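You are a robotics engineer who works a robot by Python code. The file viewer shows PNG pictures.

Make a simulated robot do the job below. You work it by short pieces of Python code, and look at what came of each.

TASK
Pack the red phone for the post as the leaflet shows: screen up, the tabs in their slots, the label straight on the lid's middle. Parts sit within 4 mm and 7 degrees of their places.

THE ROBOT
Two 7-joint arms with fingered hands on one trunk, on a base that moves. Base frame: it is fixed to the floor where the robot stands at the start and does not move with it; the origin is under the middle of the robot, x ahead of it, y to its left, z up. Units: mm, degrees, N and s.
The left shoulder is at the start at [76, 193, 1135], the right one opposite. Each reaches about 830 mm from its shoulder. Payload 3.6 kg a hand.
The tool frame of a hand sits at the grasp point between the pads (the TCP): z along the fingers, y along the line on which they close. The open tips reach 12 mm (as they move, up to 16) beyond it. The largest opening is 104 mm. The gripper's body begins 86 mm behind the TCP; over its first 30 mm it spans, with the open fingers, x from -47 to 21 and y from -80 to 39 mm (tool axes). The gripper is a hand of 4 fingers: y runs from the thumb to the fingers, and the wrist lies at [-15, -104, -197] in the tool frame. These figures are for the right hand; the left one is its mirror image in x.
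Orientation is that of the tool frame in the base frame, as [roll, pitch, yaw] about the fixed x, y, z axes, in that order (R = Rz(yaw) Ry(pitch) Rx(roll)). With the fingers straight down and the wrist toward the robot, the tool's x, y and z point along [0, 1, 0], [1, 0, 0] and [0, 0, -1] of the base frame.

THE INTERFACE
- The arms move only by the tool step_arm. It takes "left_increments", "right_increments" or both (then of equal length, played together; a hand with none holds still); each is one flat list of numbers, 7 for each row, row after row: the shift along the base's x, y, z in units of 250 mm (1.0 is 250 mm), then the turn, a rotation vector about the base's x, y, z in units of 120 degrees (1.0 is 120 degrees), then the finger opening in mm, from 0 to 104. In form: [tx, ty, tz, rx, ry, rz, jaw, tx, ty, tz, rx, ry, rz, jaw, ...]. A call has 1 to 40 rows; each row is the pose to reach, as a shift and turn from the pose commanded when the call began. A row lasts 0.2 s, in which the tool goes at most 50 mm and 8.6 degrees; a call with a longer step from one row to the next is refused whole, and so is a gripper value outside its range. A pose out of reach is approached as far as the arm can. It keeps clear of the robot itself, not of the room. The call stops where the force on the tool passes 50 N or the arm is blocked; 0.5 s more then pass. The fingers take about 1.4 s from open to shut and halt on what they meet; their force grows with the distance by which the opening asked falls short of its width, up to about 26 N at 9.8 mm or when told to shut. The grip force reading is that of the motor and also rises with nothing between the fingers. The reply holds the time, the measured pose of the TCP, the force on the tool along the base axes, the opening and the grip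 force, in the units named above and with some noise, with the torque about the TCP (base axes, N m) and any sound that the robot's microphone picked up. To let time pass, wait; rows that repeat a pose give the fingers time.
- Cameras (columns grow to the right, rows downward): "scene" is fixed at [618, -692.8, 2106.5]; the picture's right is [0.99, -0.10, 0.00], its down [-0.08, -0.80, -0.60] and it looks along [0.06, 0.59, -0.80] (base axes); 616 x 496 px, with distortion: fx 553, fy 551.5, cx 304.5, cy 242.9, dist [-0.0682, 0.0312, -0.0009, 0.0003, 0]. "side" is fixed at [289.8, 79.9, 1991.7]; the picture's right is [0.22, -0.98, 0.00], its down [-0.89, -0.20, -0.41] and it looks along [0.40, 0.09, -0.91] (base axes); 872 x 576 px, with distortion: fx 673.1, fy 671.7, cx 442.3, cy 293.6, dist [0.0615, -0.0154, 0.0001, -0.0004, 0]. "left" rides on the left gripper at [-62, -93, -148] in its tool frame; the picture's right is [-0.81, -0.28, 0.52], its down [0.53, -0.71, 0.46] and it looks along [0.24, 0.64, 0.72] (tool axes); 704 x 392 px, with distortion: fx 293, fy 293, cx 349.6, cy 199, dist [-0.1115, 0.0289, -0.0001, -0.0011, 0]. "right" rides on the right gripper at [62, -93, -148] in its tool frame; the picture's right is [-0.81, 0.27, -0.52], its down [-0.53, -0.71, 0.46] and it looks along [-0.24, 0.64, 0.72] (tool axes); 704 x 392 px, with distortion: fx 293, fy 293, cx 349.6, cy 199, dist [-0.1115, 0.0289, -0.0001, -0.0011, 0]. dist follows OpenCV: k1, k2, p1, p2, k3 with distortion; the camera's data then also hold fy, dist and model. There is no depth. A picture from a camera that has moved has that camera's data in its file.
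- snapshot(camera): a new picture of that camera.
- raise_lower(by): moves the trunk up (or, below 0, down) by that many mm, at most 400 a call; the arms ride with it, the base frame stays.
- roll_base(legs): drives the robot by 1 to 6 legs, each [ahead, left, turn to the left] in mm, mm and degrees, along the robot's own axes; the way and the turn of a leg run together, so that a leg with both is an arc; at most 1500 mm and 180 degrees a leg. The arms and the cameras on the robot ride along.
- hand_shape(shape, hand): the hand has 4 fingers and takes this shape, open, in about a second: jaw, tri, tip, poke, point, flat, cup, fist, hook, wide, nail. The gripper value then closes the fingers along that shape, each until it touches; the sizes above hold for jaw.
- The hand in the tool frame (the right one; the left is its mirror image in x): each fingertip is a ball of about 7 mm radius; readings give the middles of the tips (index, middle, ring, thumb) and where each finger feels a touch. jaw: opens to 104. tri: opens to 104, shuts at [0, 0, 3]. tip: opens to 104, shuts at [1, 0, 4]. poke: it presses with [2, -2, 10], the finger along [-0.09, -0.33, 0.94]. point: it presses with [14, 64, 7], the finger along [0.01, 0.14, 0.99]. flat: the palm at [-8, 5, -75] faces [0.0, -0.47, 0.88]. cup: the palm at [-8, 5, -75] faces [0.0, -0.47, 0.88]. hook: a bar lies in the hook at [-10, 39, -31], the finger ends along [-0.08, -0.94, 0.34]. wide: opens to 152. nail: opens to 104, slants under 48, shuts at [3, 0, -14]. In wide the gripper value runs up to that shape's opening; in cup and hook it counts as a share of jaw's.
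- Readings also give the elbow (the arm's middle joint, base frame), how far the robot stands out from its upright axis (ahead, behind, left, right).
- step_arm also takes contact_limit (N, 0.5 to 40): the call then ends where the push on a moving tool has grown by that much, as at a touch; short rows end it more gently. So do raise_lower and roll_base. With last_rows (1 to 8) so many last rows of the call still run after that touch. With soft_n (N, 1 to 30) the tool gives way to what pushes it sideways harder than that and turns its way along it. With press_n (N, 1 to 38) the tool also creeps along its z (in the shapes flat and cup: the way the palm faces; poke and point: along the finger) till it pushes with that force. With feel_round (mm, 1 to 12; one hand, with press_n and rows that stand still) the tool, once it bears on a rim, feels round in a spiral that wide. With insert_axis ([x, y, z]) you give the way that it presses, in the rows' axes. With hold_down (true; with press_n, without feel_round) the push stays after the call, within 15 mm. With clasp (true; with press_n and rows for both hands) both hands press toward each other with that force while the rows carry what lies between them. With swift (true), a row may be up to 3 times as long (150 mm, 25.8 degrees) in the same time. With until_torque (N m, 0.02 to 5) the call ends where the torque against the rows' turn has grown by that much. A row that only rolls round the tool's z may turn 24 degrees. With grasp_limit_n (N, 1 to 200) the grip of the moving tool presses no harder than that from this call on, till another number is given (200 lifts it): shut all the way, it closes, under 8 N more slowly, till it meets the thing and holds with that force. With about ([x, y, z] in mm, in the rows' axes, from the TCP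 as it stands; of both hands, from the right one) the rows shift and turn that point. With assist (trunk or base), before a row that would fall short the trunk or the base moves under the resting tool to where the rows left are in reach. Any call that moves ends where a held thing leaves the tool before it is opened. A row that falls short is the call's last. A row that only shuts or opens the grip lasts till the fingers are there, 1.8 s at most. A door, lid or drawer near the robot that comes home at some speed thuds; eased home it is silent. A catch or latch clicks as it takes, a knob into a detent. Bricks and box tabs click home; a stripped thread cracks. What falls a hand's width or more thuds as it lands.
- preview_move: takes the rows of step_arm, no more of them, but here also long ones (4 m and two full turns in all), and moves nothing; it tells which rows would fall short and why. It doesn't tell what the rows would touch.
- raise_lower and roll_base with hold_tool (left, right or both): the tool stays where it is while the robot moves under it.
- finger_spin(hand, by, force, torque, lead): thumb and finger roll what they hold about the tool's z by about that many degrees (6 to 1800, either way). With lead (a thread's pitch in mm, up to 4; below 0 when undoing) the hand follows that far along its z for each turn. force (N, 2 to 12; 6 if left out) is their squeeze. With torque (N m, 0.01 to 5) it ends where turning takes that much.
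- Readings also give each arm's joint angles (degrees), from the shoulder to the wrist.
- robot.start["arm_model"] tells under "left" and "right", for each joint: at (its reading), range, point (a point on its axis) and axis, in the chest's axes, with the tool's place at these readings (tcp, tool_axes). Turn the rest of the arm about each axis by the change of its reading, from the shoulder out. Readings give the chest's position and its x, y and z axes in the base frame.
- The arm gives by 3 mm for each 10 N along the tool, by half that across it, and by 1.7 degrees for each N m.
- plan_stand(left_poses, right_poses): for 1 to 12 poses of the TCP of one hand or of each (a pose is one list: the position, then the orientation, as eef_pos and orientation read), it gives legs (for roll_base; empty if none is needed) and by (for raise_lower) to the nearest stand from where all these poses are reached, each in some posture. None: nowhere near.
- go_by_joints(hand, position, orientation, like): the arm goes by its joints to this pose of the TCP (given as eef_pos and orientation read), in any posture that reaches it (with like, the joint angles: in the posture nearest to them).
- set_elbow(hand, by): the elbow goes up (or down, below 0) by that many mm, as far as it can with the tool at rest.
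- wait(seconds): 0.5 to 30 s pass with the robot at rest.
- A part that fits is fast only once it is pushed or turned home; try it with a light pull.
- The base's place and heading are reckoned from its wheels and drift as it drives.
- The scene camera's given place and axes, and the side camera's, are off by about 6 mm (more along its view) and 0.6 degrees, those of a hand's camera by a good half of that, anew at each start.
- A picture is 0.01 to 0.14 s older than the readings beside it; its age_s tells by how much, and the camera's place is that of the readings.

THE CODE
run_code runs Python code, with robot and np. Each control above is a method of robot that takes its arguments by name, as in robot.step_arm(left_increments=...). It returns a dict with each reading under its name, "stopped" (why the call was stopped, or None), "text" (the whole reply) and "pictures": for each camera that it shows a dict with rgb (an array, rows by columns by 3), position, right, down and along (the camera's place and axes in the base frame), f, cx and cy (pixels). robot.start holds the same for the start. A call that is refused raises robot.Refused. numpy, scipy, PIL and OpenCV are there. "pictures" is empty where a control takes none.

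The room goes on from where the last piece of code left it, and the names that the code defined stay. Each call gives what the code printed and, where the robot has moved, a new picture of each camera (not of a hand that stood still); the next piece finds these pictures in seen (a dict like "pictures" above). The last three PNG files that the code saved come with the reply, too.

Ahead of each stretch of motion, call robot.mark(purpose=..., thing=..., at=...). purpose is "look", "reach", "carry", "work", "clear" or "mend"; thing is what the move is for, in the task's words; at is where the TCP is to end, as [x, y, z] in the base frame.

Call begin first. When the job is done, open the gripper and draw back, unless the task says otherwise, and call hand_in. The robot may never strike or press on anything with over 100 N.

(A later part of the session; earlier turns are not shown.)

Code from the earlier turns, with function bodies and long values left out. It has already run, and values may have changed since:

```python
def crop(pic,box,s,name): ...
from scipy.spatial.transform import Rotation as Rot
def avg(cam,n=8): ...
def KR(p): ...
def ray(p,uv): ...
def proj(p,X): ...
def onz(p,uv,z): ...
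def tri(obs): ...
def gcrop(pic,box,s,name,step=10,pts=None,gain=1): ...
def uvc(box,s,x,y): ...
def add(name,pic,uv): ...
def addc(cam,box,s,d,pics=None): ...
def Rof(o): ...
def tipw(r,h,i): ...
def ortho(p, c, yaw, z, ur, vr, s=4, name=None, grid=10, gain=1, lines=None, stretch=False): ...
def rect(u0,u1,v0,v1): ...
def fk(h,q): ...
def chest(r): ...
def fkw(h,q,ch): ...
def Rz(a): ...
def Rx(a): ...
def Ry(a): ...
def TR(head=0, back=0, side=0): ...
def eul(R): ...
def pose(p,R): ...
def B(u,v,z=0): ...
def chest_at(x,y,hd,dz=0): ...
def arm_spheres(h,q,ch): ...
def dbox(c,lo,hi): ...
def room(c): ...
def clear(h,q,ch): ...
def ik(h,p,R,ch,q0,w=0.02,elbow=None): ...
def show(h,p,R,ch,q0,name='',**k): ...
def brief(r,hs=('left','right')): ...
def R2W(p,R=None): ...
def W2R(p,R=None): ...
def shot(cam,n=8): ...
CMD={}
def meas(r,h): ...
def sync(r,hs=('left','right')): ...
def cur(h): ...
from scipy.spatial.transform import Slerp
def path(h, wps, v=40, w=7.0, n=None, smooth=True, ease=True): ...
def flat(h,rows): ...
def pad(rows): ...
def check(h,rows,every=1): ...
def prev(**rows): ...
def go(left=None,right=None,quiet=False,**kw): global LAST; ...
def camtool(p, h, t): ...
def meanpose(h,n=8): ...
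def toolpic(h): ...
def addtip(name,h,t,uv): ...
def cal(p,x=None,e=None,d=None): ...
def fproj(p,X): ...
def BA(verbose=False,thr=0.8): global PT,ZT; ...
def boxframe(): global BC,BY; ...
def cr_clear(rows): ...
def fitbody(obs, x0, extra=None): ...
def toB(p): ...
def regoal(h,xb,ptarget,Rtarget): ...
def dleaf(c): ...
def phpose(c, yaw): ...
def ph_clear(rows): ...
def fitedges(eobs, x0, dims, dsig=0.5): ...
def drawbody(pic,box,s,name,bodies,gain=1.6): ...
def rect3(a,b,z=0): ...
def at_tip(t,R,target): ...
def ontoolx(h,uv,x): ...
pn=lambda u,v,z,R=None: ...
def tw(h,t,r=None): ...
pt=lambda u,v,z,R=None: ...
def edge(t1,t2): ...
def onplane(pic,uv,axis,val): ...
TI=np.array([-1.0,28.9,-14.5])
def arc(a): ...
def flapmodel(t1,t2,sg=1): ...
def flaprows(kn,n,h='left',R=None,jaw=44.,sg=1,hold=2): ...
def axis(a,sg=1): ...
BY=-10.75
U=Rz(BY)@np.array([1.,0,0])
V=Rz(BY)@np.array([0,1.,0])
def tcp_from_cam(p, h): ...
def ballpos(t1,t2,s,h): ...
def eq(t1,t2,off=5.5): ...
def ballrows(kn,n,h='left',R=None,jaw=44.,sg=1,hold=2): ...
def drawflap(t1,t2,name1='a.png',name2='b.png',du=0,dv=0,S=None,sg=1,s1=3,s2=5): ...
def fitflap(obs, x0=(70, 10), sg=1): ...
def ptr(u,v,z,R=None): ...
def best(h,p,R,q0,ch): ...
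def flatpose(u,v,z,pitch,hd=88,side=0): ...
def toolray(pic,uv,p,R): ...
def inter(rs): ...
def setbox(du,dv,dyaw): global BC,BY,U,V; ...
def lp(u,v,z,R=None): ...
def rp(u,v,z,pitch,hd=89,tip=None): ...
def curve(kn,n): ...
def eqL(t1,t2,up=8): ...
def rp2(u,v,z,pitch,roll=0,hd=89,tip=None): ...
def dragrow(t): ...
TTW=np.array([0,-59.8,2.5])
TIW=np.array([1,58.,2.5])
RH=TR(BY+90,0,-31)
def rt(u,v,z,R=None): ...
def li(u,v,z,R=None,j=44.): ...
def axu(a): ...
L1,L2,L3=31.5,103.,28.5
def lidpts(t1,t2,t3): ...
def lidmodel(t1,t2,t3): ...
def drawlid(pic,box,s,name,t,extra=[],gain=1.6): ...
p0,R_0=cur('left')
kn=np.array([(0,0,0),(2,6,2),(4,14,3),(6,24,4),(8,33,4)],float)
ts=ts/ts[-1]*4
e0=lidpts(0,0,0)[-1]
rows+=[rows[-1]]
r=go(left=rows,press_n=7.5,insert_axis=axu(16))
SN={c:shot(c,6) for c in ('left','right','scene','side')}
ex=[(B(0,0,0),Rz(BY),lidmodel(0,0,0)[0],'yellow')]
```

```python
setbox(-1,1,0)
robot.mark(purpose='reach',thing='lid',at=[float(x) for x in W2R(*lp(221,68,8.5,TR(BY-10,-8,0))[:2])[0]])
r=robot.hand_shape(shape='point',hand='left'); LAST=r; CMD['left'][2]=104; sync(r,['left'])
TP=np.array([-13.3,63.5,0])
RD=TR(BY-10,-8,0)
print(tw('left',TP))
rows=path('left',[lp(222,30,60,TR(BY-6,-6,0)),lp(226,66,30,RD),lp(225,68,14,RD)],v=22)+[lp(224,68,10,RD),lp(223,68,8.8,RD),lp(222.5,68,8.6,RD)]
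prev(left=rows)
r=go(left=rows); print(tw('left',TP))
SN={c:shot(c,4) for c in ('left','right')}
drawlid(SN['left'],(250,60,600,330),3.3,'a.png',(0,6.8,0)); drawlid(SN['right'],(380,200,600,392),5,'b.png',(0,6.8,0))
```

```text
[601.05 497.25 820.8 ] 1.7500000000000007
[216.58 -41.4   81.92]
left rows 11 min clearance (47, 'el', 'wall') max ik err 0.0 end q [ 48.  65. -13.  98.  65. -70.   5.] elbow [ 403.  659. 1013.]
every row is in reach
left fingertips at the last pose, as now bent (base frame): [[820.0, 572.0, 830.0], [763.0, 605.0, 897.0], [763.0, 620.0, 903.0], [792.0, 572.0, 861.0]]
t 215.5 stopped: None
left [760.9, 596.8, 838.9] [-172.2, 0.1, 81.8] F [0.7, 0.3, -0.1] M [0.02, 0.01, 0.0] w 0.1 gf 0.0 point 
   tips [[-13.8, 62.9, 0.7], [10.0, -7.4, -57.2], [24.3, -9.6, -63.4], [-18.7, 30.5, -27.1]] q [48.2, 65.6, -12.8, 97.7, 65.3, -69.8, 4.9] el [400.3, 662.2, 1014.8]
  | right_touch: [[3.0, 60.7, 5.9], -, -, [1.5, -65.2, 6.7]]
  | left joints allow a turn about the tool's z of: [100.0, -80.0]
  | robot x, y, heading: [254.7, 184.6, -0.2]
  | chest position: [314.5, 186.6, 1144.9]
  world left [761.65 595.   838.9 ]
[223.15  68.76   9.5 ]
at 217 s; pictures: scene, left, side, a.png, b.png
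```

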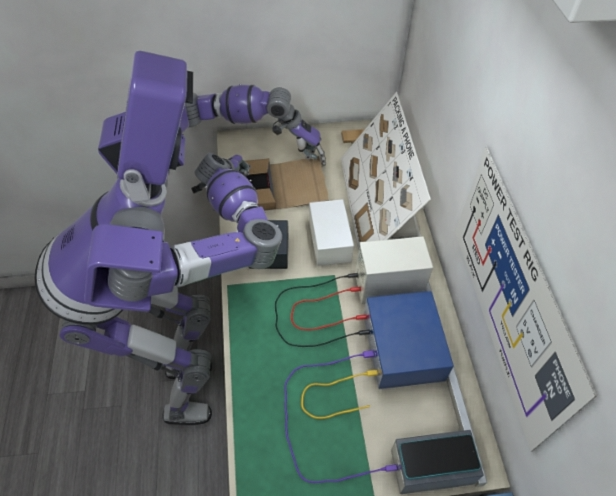

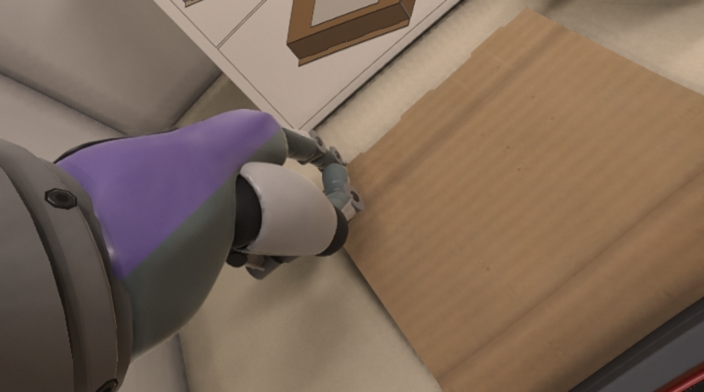

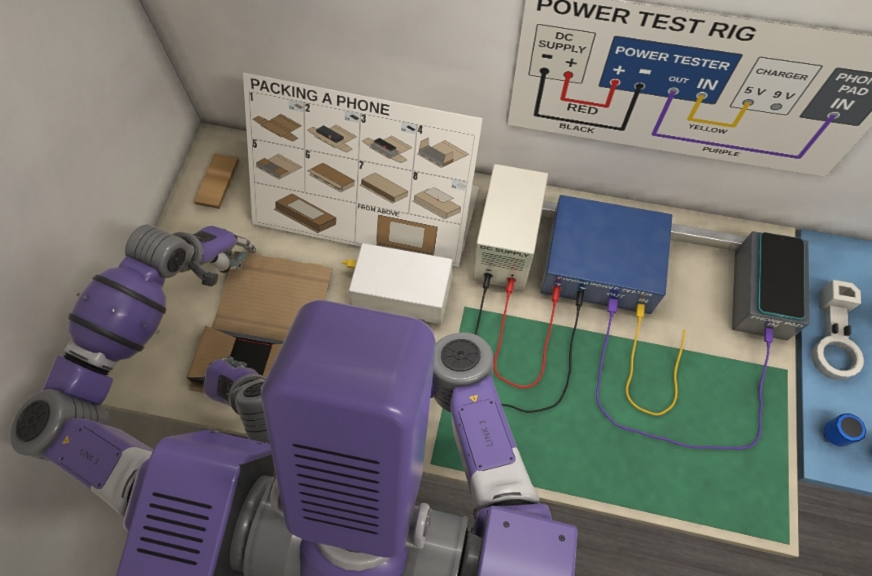

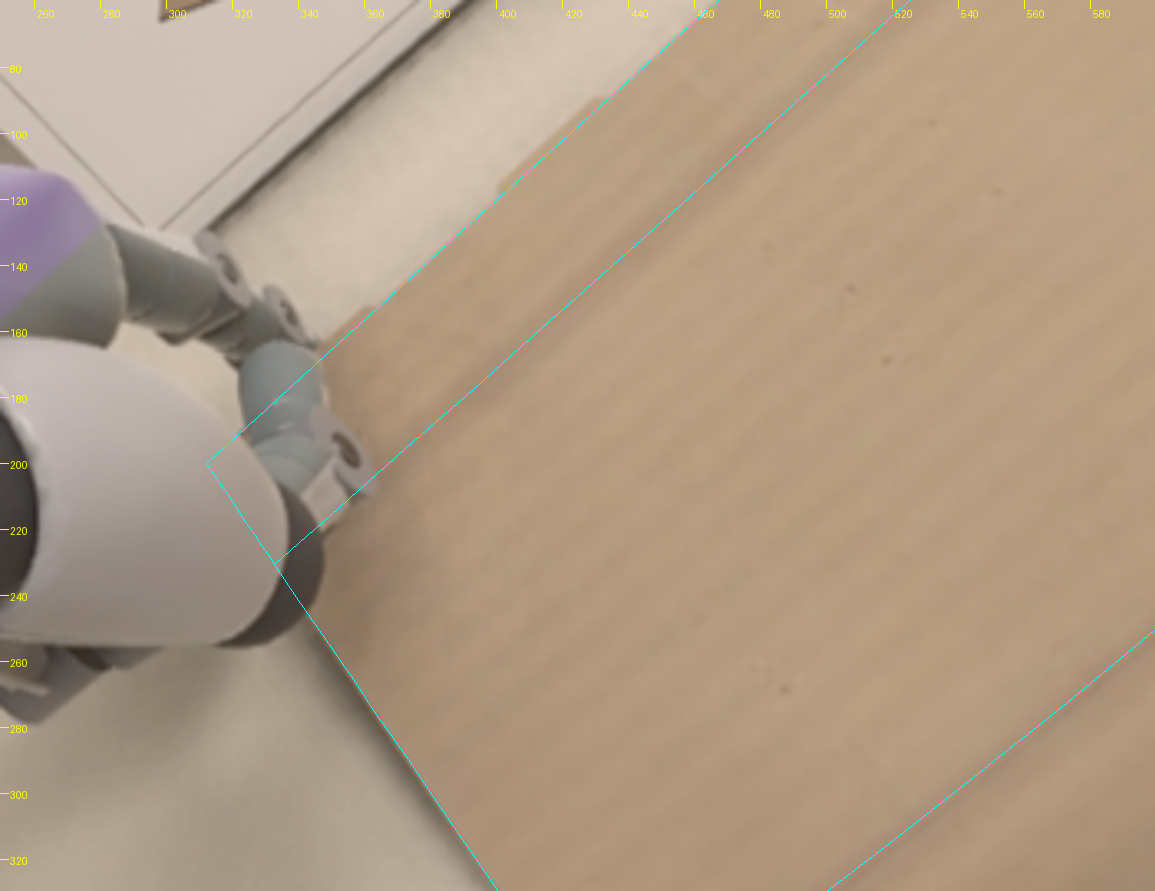

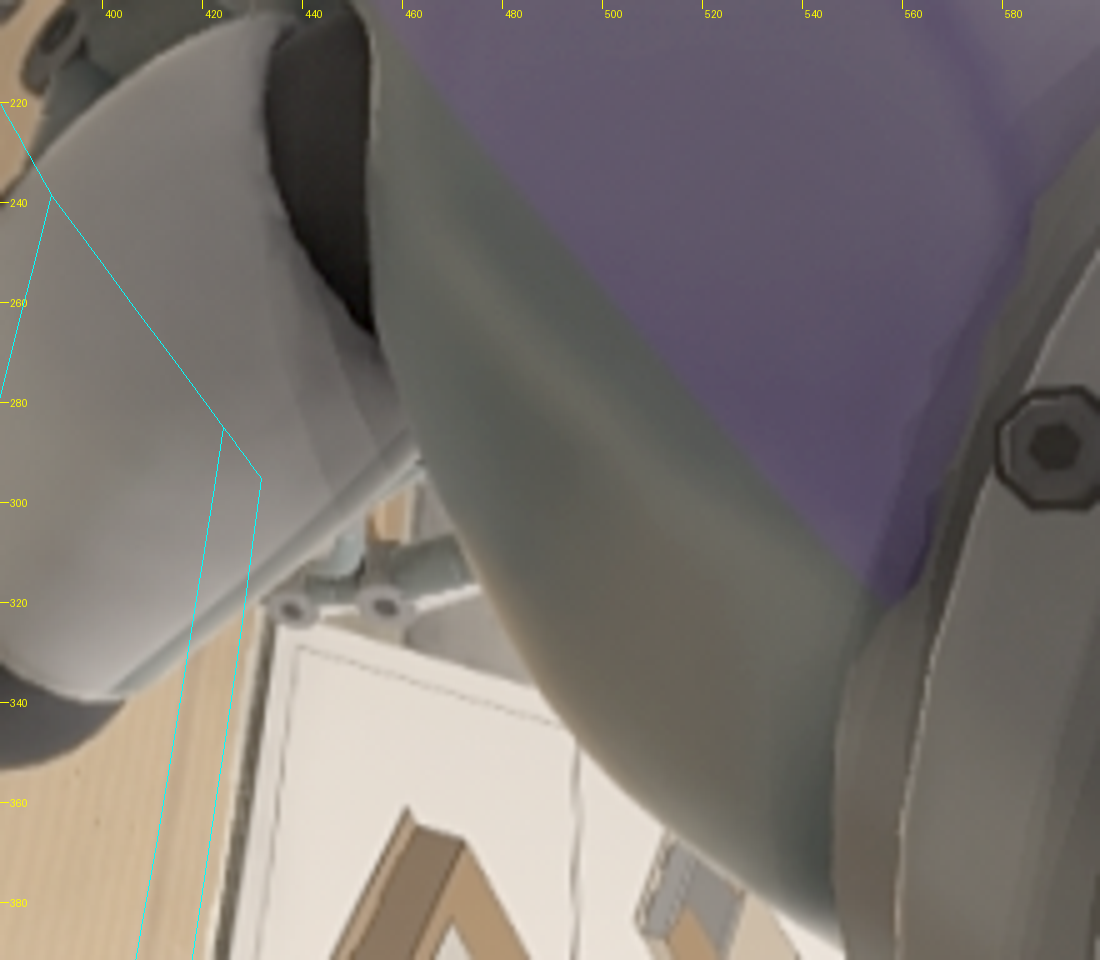

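```python
import inspect
print(L1,L2,L3)
S=shot('side',3); Lc=shot('left',3); Sc=shot('scene',3)
from PIL import Image
Image.fromarray(np.clip(S['rgb'],0,255).astype(np.uint8)).save('side.png')
Image.fromarray(np.clip(Lc['rgb']*1.3,0,255).astype(np.uint8)).resize((1408,784)).save('left.png')
Image.fromarray(np.clip(Sc['rgb'],0,255).astype(np.uint8)).resize((1232,992)).save('scene.png')
print(tw('left',TP),tw('right',TTW),tw('right',TIW))
```

```text
31.5 103.0 28.5
[223.15  68.76   9.5 ] [-29.1  -70.39  33.17] [-29.8   47.4   31.07]
at 220 s; pictures: side.png, left.png, scene.png
```

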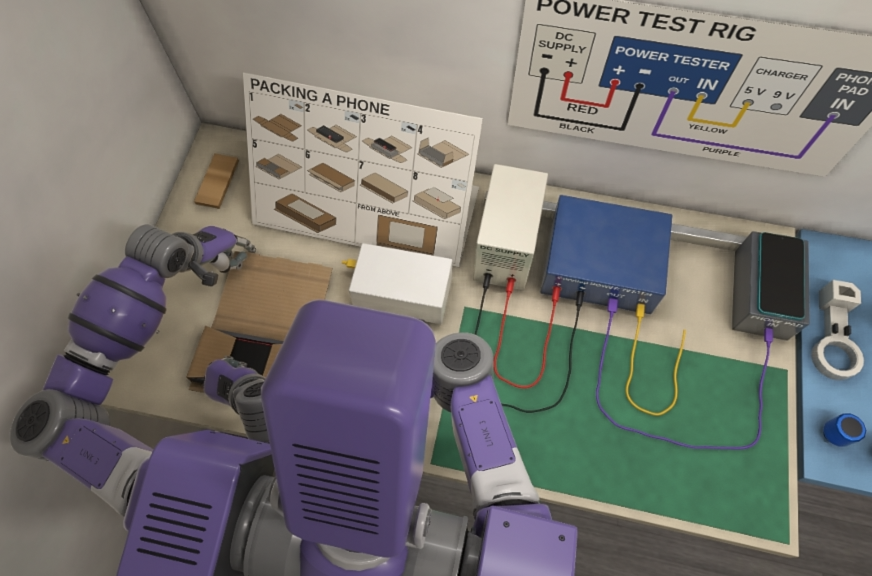

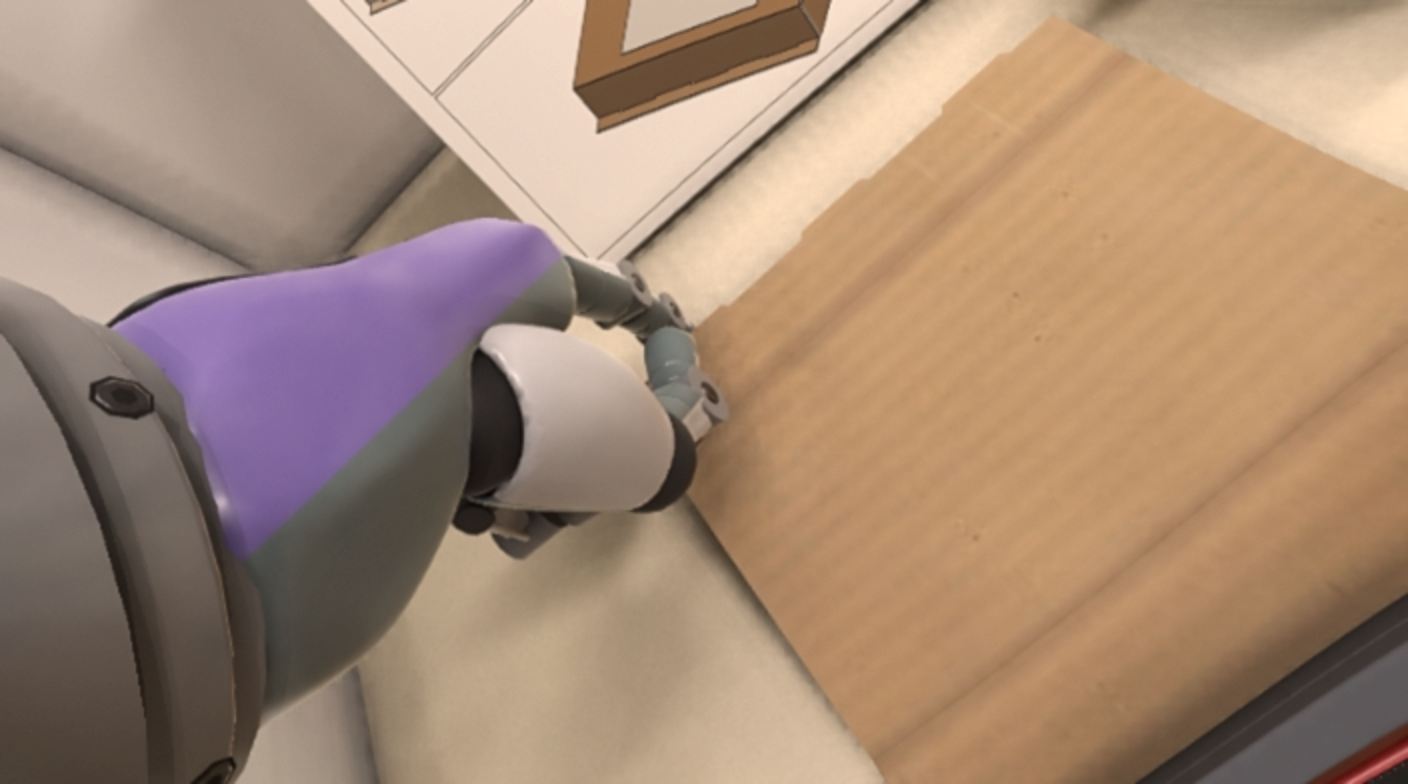

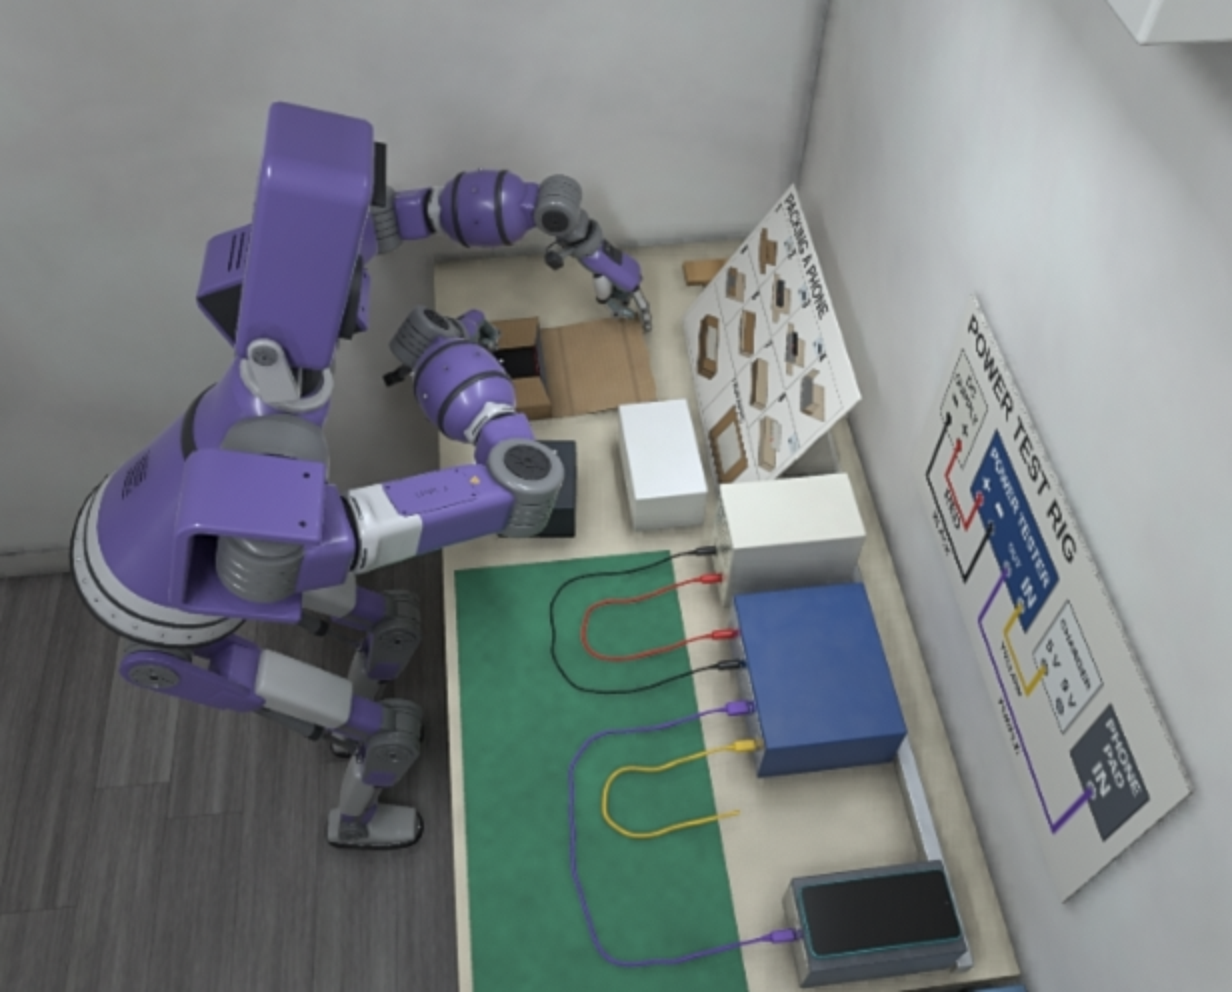

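```python
def edge(t1,t2,t3,tab=2.):
    P=lidpts(t1,t2,t3); a=np.radians(t1+t2+t3); return P[-1]+tab*np.array([np.cos(a),np.sin(a)])
def tipon(t1,t2,t3,h=8.5,d0=6.):
    a=np.radians(t1+t2+t3); E=edge(t1,t2,t3)
    if a<np.pi/2: return E+np.array([h,-d0])
    d=d0+7.5*(a-np.pi/2)
    return E+h*np.array([np.sin(a),-np.cos(a)])-d*np.array([np.cos(a),np.sin(a)])
K1=[(0,6.8,0),(8,18,2),(18,28,3)]
K2=[(18,28,3),(35,38,4),(52,42,4),(68,44,4),(88,37,4)]
for k in K1+K2: print(k,edge(*k).round(1),tipon(*k).round(1))
t0=tw('left',TP); print(t0, toB(cur('left')[0]+cur('left')[1]@np.array(TP)))
rowsA=[lp(*(lambda q:(q[0],68.5,q[1]))(tipon(*k)),RD) for k in curve(K1,10)]
rowsB=[lp(*(lambda q:(q[0],68.5,q[1]))(tipon(*k)),RD) for k in curve(K2,16)]
prev(left=rowsA+rowsB)
```

```text
(0, 6.8, 0) [214.1  15.8] [222.6   9.8]
(8, 18, 2) [200.7  63.9] [209.2  57.9]
(18, 28, 3) [171.5 106.8] [180.  100.8]
(18, 28, 3) [171.5 106.8] [180.  100.8]
(35, 38, 4) [112.8 146.3] [121.3 140.3]
(52, 42, 4) [ 58.  157.8] [ 67.4 152. ]
(68, 44, 4) [  9.8 152.1] [ 21.6 147.4]
(88, 37, 4) [-27.2 139.6] [-13.6 136.3]
[223.15  68.76   9.5 ] [222.5  68.    8.6]
left rows 26 min clearance (23, 'el', 'wall') max ik err 0.0 end q [   9.   46.   67.  139.   82. -114.    3.] elbow [274. 624. 948.]
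every row is in reach
left fingertips at the last pose, as now bent (base frame): [[584.0, 565.0, 958.0], [527.0, 598.0, 1025.0], [527.0, 613.0, 1030.0], [556.0, 565.0, 989.0]]
at 222 s; pictures: scene, side
```

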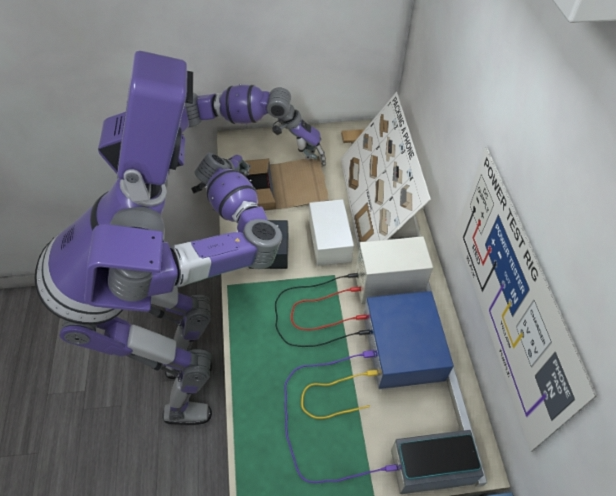

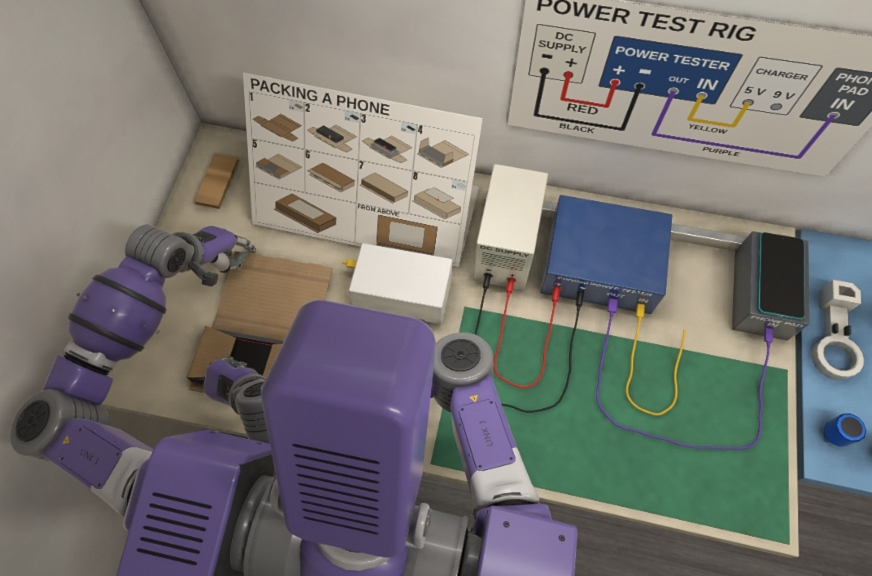

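```python
hold=[(cur('left')[0],RD,104.)]*4
robot.mark(purpose='work',thing='lid',at=[float(x) for x in W2R(rowsB[7][0],RD)[0]])
r=go(left=hold+rowsA,press_n=2.8,insert_axis=axu(12))
t=tw('left',TP); print('tip',t,'planned',tipon(*K1[-1]))
F=np.array(r['left_wrist_force'])
ok=(t[0]>tipon(*K1[-1])[0]-14) and F[0]>1.2
print('ok',ok)
if ok:
    d=np.array([t[0],t[2]])-tipon(*K1[-1])
    ks=curve(K2,16)[:8]
    rows=[]
    for i,k in enumerate(ks):
        q=tipon(*k)+d*(1-(i+1)/8); rows.append(lp(q[0],68.5,q[1],RD))
    r=go(left=rows); print('tip',tw('left',TP))
```

```text
t 225.9 stopped: None
left [715.7, 594.9, 930.7] [-172.2, 0.1, 81.8] F [1.0, -0.6, -0.3] M [-0.02, 0.02, 0.03] w 96.2 gf 0.1 point 
   tips [[-13.3, 62.2, 0.6], [10.0, -7.4, -57.2], [24.3, -9.6, -63.4], [-18.7, 30.5, -27.1]] q [33.5, 79.7, 6.2, 109.7, 77.8, -73.3, 11.1] el [365.2, 684.2, 1082.6]
  | left_touch: [[-14.5, 55.8, -4.0], -, -, -]
  | right_touch: [[2.8, 61.2, 6.1], -, -, [1.6, -66.1, 6.7]]
  | left joints allow a turn about the tool's z of: [170.0, -70.0]
  | robot x, y, heading: [254.7, 184.6, -0.2]
  | chest position: [314.6, 186.6, 1144.9]
  world left [716.44 593.14 930.7 ]
tip [177.92  68.28 101.3 ] planned [180.02 100.84]
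ok False
at 226 s; pictures: scene, left, side
```

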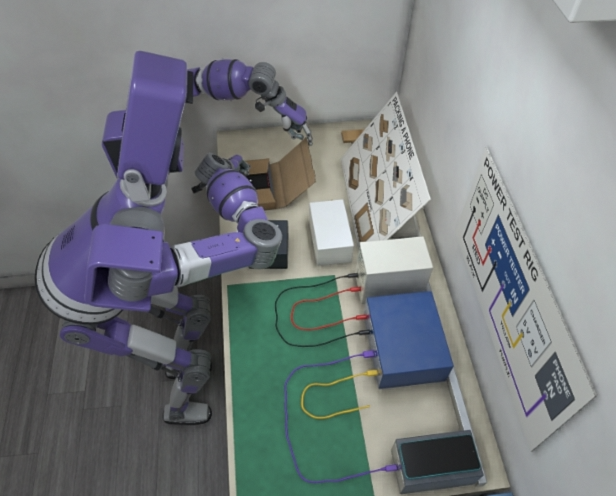

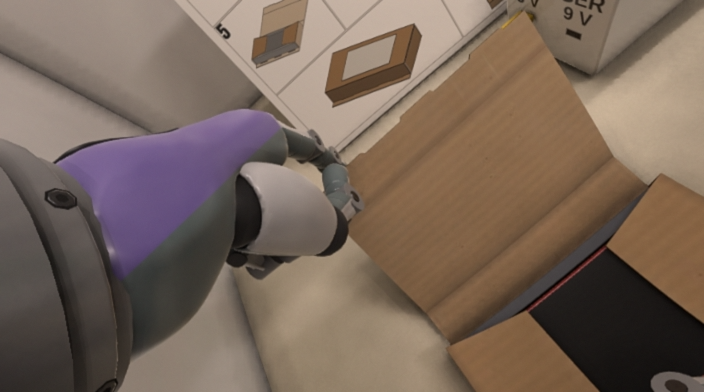

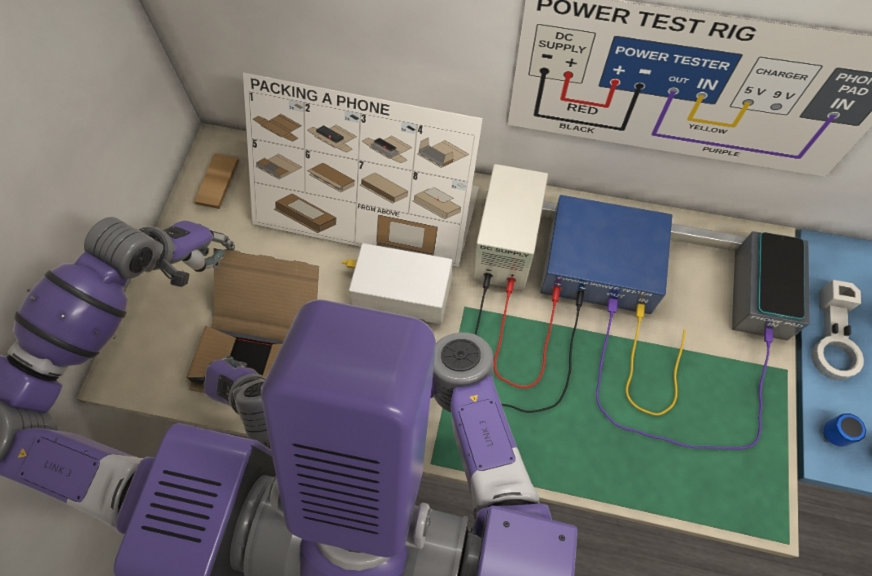

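```python
d=np.array([t[0],t[2]])-tipon(*K1[-1])
ks=curve(K2,16)[:12]
rows=[]
for i,k in enumerate(ks):
    q=tipon(*k)+d*max(0,1-(i+1)/8); rows.append(lp(q[0],68.5,q[1],RD))
robot.mark(purpose='work',thing='lid',at=[float(x) for x in W2R(rows[-1][0],RD)[0]])
r=go(left=rows); print('tip',tw('left',TP))
```

```text
t 229.6 stopped: None
left [559.4, 589.5, 977.9] [-172.0, 0.1, 81.8] F [0.8, -0.2, 0.6] M [0.02, 0.02, 0.02] w 0.0 gf 0.1 point 
   tips [[-14.5, 61.7, 0.4], [10.0, -7.4, -57.2], [24.3, -9.6, -63.4], [-18.7, 30.5, -27.1]] q [3.4, 55.9, 63.9, 134.3, 82.6, -104.0, 7.3] el [275.0, 654.9, 996.2]
  | left_touch: [[-15.5, 57.0, 3.5], -, -, -]
  | right_touch: [[2.9, 60.9, 6.0], -, -, [1.2, -65.7, 7.1]]
  | left joints allow a turn about the tool's z of: [190.0, -30.0]
  | robot x, y, heading: [254.7, 184.6, -0.2]
  | chest position: [314.5, 186.6, 1145.1]
  world left [560.14 587.87 977.9 ]
tip [ 21.49  67.8  148.28]
at 230 s; pictures: scene, left, side
```

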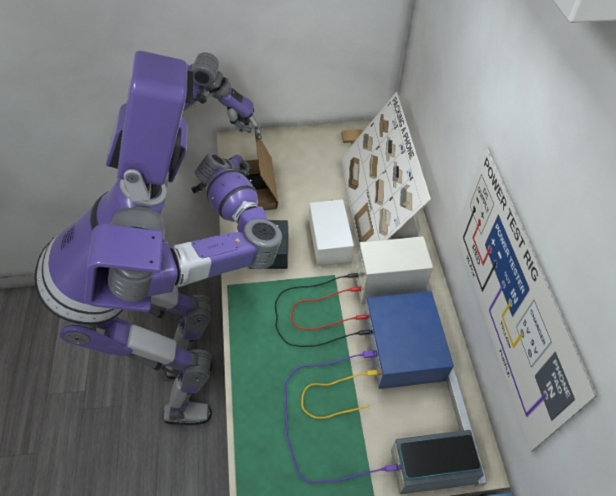

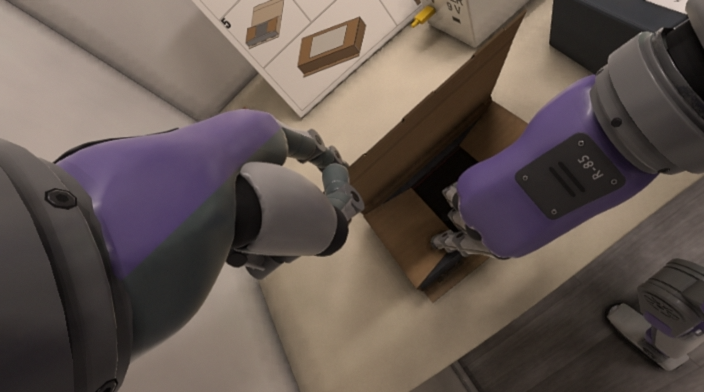

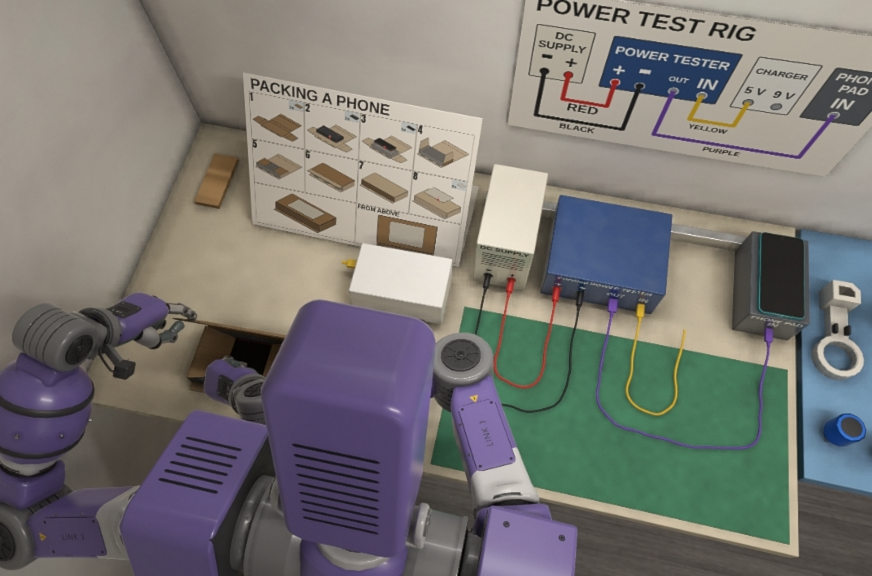

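```python
Sc=shot('scene',4); Lc=shot('left',3)
drawlid(Sc,(215,110,305,220),9,'a.png',(68,44,4),gain=1.8)
drawlid(Lc,(320,0,600,320),3,'b.png',(68,44,4),gain=1.8)
gcrop(Sc,(215,110,305,220),9,'c.png',step=200,gain=1.8)
```

```text
at 233 s; pictures: a.png, b.png, c.png
```

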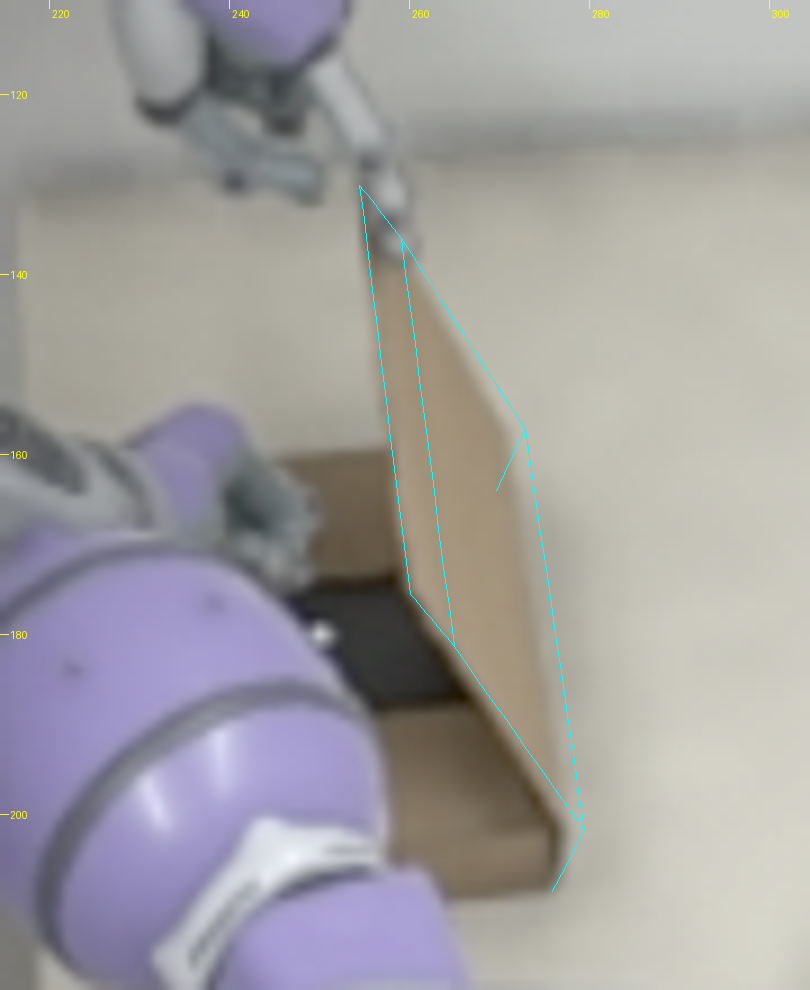

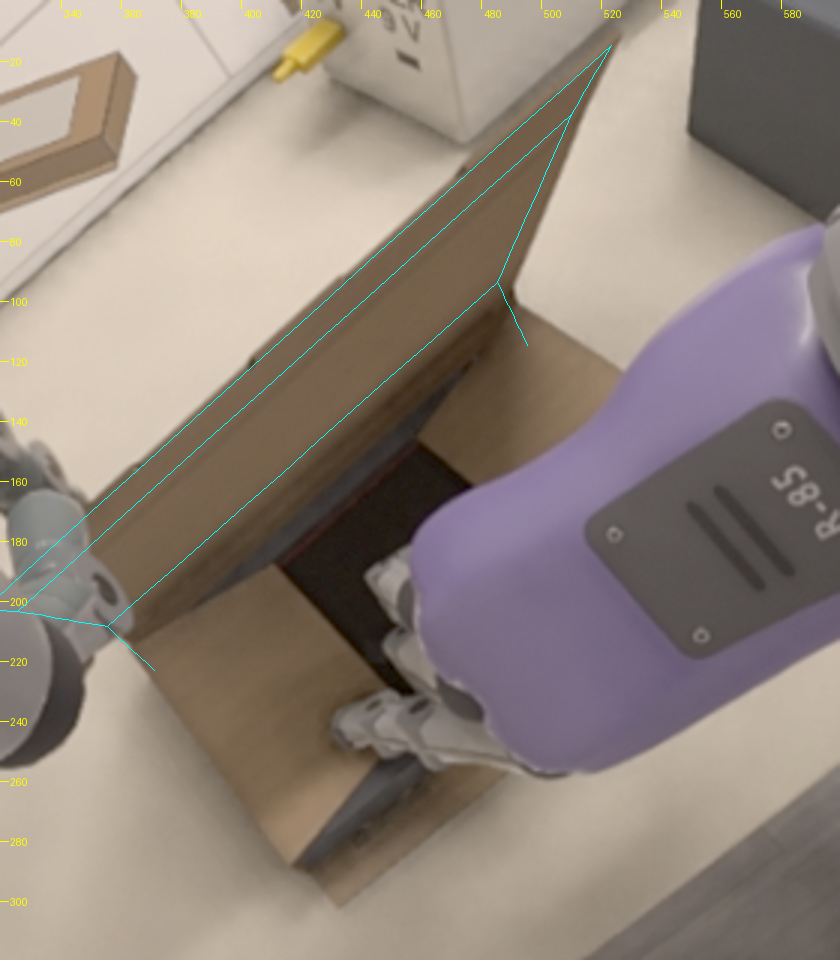

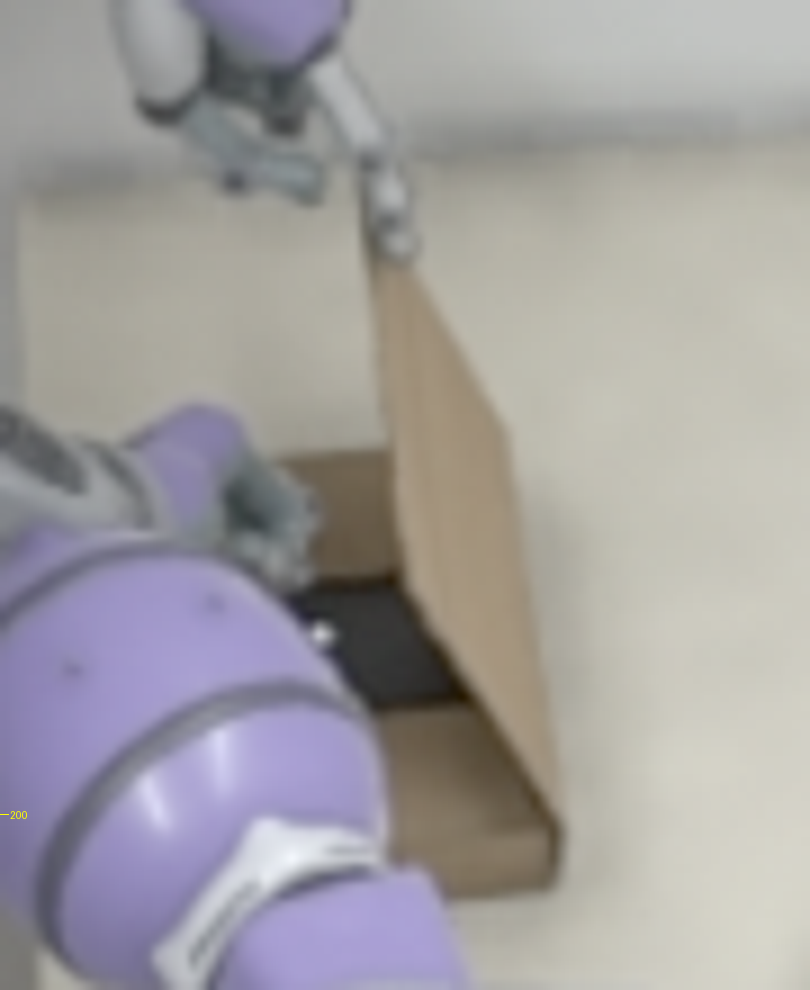

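```python
drawlid(Sc,(215,110,305,220),9,'a.png',(85,24,3),gain=1.8)
drawlid(Lc,(320,0,600,320),3,'b.png',(85,24,3),gain=1.8)
def chain(pts):
    out=[]
    for (a,ra),(b,rb) in zip(pts[:-1],pts[1:]):
        for s in np.linspace(0,1,5): out.append((*(np.array(a)*(1-s)+np.array(b)*s),ra*(1-s)+rb*s))
    return out
def palm(m):
    return [(m*x,y,z,15) for x in (-32,-12,8) for y,z in ((25,-80),(0,-88),(-30,-95),(20,-105),(-10,-118),(-45,-115),(-30,-140),(-62,-135))]+[(m*62,-93,-148,24),(m*-15,-104,-197,42),(m*-15,-75,-165,38)]
HR=np.array(chain([((1,59,1),7),((5,60,-30),9),((8,40,-70),11)])+chain([((-1,-59,1),7),((0,-60,-35),10),((5,-42,-85),18)])+chain([((-9,-4,-47),7),((-10,22,-35),9),((-10,32,-70),11)])+chain([((-25,-7,-56),7),((-27,20,-42),9),((-30,30,-72),11)])+palm(1))
HL=np.array(chain([((-13,63,0),7),((-13,58,-30),9),((-9,40,-70),11)])+chain([((-19,30,-27),7),((-16,0,-40),10),((-5,-35,-82),18)])+chain([((10,-7,-57),7),((10,18,-38),9),((10,32,-70),11)])+chain([((24,-10,-63),7),((27,16,-44),9),((30,30,-72),11)])+palm(-1))
def sph(H,row): return np.array([toB(row[0]+row[1]@h[:3]) for h in H]),H[:,3]
def hh(rl,rr,Hl=None,Hr=None):
    a,ra=sph(HL if Hl is None else Hl,rl); b,rb=sph(HR if Hr is None else Hr,rr)
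    D=np.linalg.norm(a[:,None]-b[None],axis=2)-ra[:,None]-rb[None]; i,j=np.unravel_index(D.argmin(),D.shape); return D.min(),a[i].round(),b[j].round()
def hlid(H,row,phi,L=135.):
    b,rb=sph(H,row); d=np.array([-np.cos(np.radians(phi)),np.sin(np.radians(phi))])
    q=b[:,[0,2]]-np.array([51,31.]); s=np.clip(q@d,0,L); e=np.linalg.norm(q-s[:,None]*d,axis=1); ev=np.maximum(0,abs(b[:,1])-96)
    return (np.hypot(e,ev)-rb).min()
def ltip(phi,r,h=8.5):
    f=np.radians(phi); return np.array([51,31.])+r*np.array([-np.cos(f),np.sin(f)])+h*np.array([np.sin(f),np.cos(f)])
print(ltip(71,121),tw('left',TP))
pR,RR=cur('right'); print(toB(pR))
def rD(du,dv,dz): return (pR+U*du+V*dv+np.array([0,0,dz]),RH,104.)
RG=TR(BY,0,15)
# phi, radius, left back ; right pose
KL=np.array([(55,119.5,-8),(55,119.5,-8),(54,119.5,-8),(50,119,-9),(42,118,-11),(29,117,-13),(12,116,-15),(1,115,-16)])
KR=[rD(0,0,0),rD(-2,0,6),rD(-13,-3,17),rD(-32,-18,27),rD(-52,-45,40),rD(-66,-68,60),(B(-80,-80,112),TR(BY+55,8,-14),104.),(B(-50,-62,112),TR(BY+22,4,5),104.)]
for k,rr in zip(KL,KR):
    q=ltip(k[0],k[1]); rl=lp(q[0],68,q[1],TR(BY-10,k[2],0)); print(k,q.round(1),'hands',hh(rl,rr),'lid',round(hlid(HR,rr,k[0]),1))
```

```text
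[ 19.64 148.18] [ 21.49  67.8  148.28]
[-29.63 -13.79  34.4 ]
[ 55.  119.5  -8. ] [-10.6 133.8] hands (np.float64(45.26322331713153), array([-11.,  68., 134.]), array([-43.,  11., 119.])) lid 11.0
[ 55.  119.5  -8. ] [-10.6 133.8] hands (np.float64(44.36727150802403), array([-41.,  67., 165.]), array([-58.,   6., 147.])) lid 9.8
[ 54.  119.5  -8. ] [-12.4 132.7] hands (np.float64(44.90085100221275), array([-42.,  67., 164.]), array([-56.,   8., 136.])) lid 13.3
[ 50. 119.  -9.] [-19.  127.6] hands (np.float64(57.957055792028115), array([-55.,  69., 164.]), array([-75.,  -7., 146.])) lid 22.2
[ 42. 118. -11.] [-31.  116.3] hands (np.float64(77.75649518807185), array([-59.,  67., 149.]), array([-101.,    1.,   98.])) lid 21.9
[ 29. 117. -13.] [-47.2  95.2] hands (np.float64(81.57144306828656), array([-87.,  71., 139.]), array([-115.,  -22.,  118.])) lid 22.1
[ 12. 116. -15.] [-60.7  63.4] hands (np.float64(80.07482125114129), array([-76.,  76., 151.]), array([-60., -27., 148.])) lid 56.0
[  1. 115. -16.] [-63.8  41.5] hands (np.float64(52.17233375492712), array([-180.,   39.,  227.]), array([-164.,  -55.,  258.])) lid 69.2
at 233 s; pictures: a.png, b.png
```

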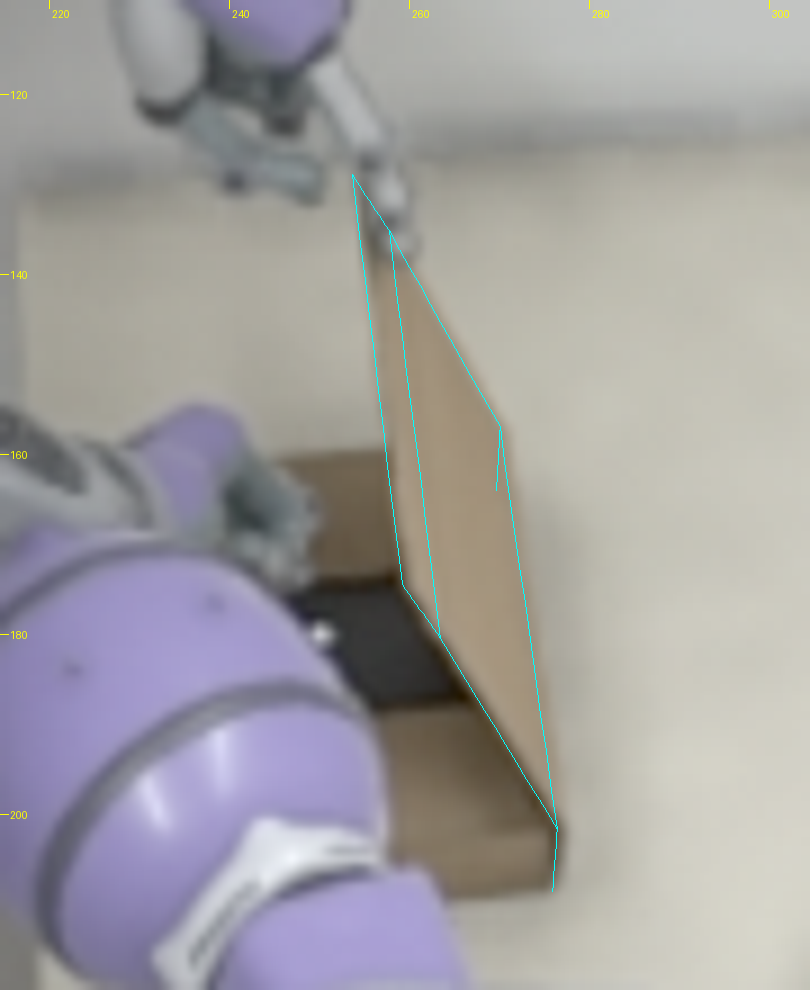

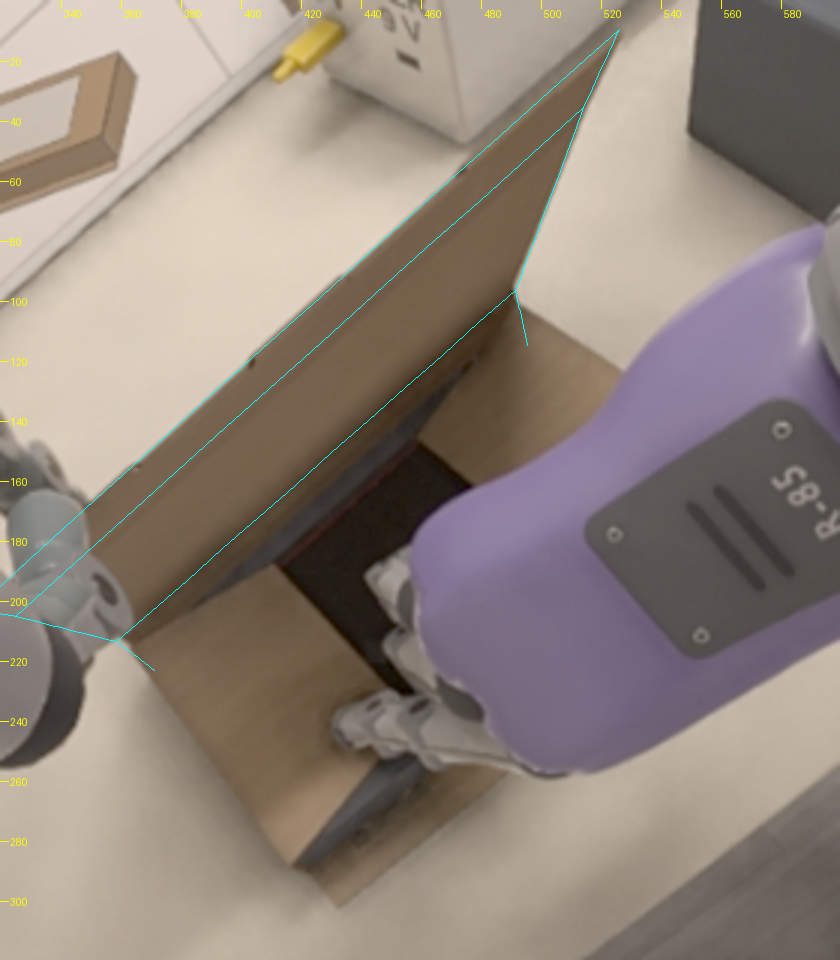

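```python
from scipy.interpolate import PchipInterpolator as PC
KL=np.array([(71,121,-8),(57,119.7,-8),(54.5,119.5,-8),(53,119.5,-8),(48.5,119,-9),(41,118,-11),(29,117,-13),(10,116,-15),(1,115,-16),(0.7,115,-16)])
KR=[rD(0,0,0),rD(0,0,0),rD(-2,0,6),rD(-13,-3,17),rD(-32,-18,27),rD(-52,-45,40),rD(-66,-68,60),(B(-80,-80,112),TR(BY+55,8,-14),104.),(B(-48,-66,112),TR(BY+22,4,5),104.),(B(-22,-52,100),RG,104.)]
ns=[4,2,2,2,2,2,5,5,4]; T=np.r_[0,np.cumsum(ns)]; ts=np.arange(1,T[-1]+1)
kl=PC(T,KL)(ts); pr=PC(T,np.array([k[0] for k in KR]))(ts); sl=Slerp(T,Rot.from_matrix(np.array([k[1] for k in KR])))
d0=tw('left',TP)[[0,2]]-ltip(71,121)
rowsL=[];rowsR=[]
for i,tt in enumerate(ts):
    q=ltip(kl[i,0],kl[i,1])+d0*max(0,1-tt/4); rowsL.append(lp(q[0],68,q[1],TR(BY-10,kl[i,2],0))); rowsR.append((pr[i],sl(tt).as_matrix(),104.))
print([ (round(kl[i,0]),round(hh(rowsL[i],rowsR[i])[0]),round(hlid(HR,rowsR[i],kl[i,0]))) for i in range(len(ts))])
prev(left=rowsL,right=rowsR)
```

```text
[(66, 58, 36), (62, 53, 28), (59, 50, 21), (57, 48, 16), (56, 46, 12), (54, 44, 9), (54, 44, 8), (53, 44, 11), (51, 48, 17), (48, 57, 19), (45, 69, 19), (41, 76, 21), (35, 80, 31), (29, 82, 22), (24, 76, 15), (20, 75, 24), (16, 76, 39), (13, 76, 53), (10, 80, 59), (8, 86, 61), (5, 87, 62), (3, 74, 64), (2, 63, 67), (1, 56, 69), (1, 52, 68), (1, 50, 65), (1, 50, 62), (1, 53, 59)]
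left rows 28 min clearance (60, 'el', 'wall') max ik err 0.0 end q [  -7.   34.   64.  142.   71. -106.   -7.] elbow [195. 578. 936.]
right rows 28 min clearance (33, 'el', 'printer') max ik err 0.0 end q [  88.  -21.  -80.  105. -160.  114.  -80.] elbow [573. 129. 989.]
right hand would fall short: row 13, 14 (row 13: the arm would meet the other arm; short by 21.0 mm and 0.0 degrees; another posture of the arm reaches the last pose; with assist the robot looks for a place from which the rows are in reach)
left fingertips at the last pose, as now bent (base frame): [[535.0, 563.0, 861.0], [486.0, 594.0, 937.0], [487.0, 609.0, 942.0], [510.0, 563.0, 896.0]]
right fingertips at the last pose, as now bent (base frame): [[641.0, 450.0, 915.0], [577.0, 427.0, 958.0], [574.0, 409.0, 963.0], [522.0, 445.0, 913.0]]
at 235 s; pictures: scene, side
```

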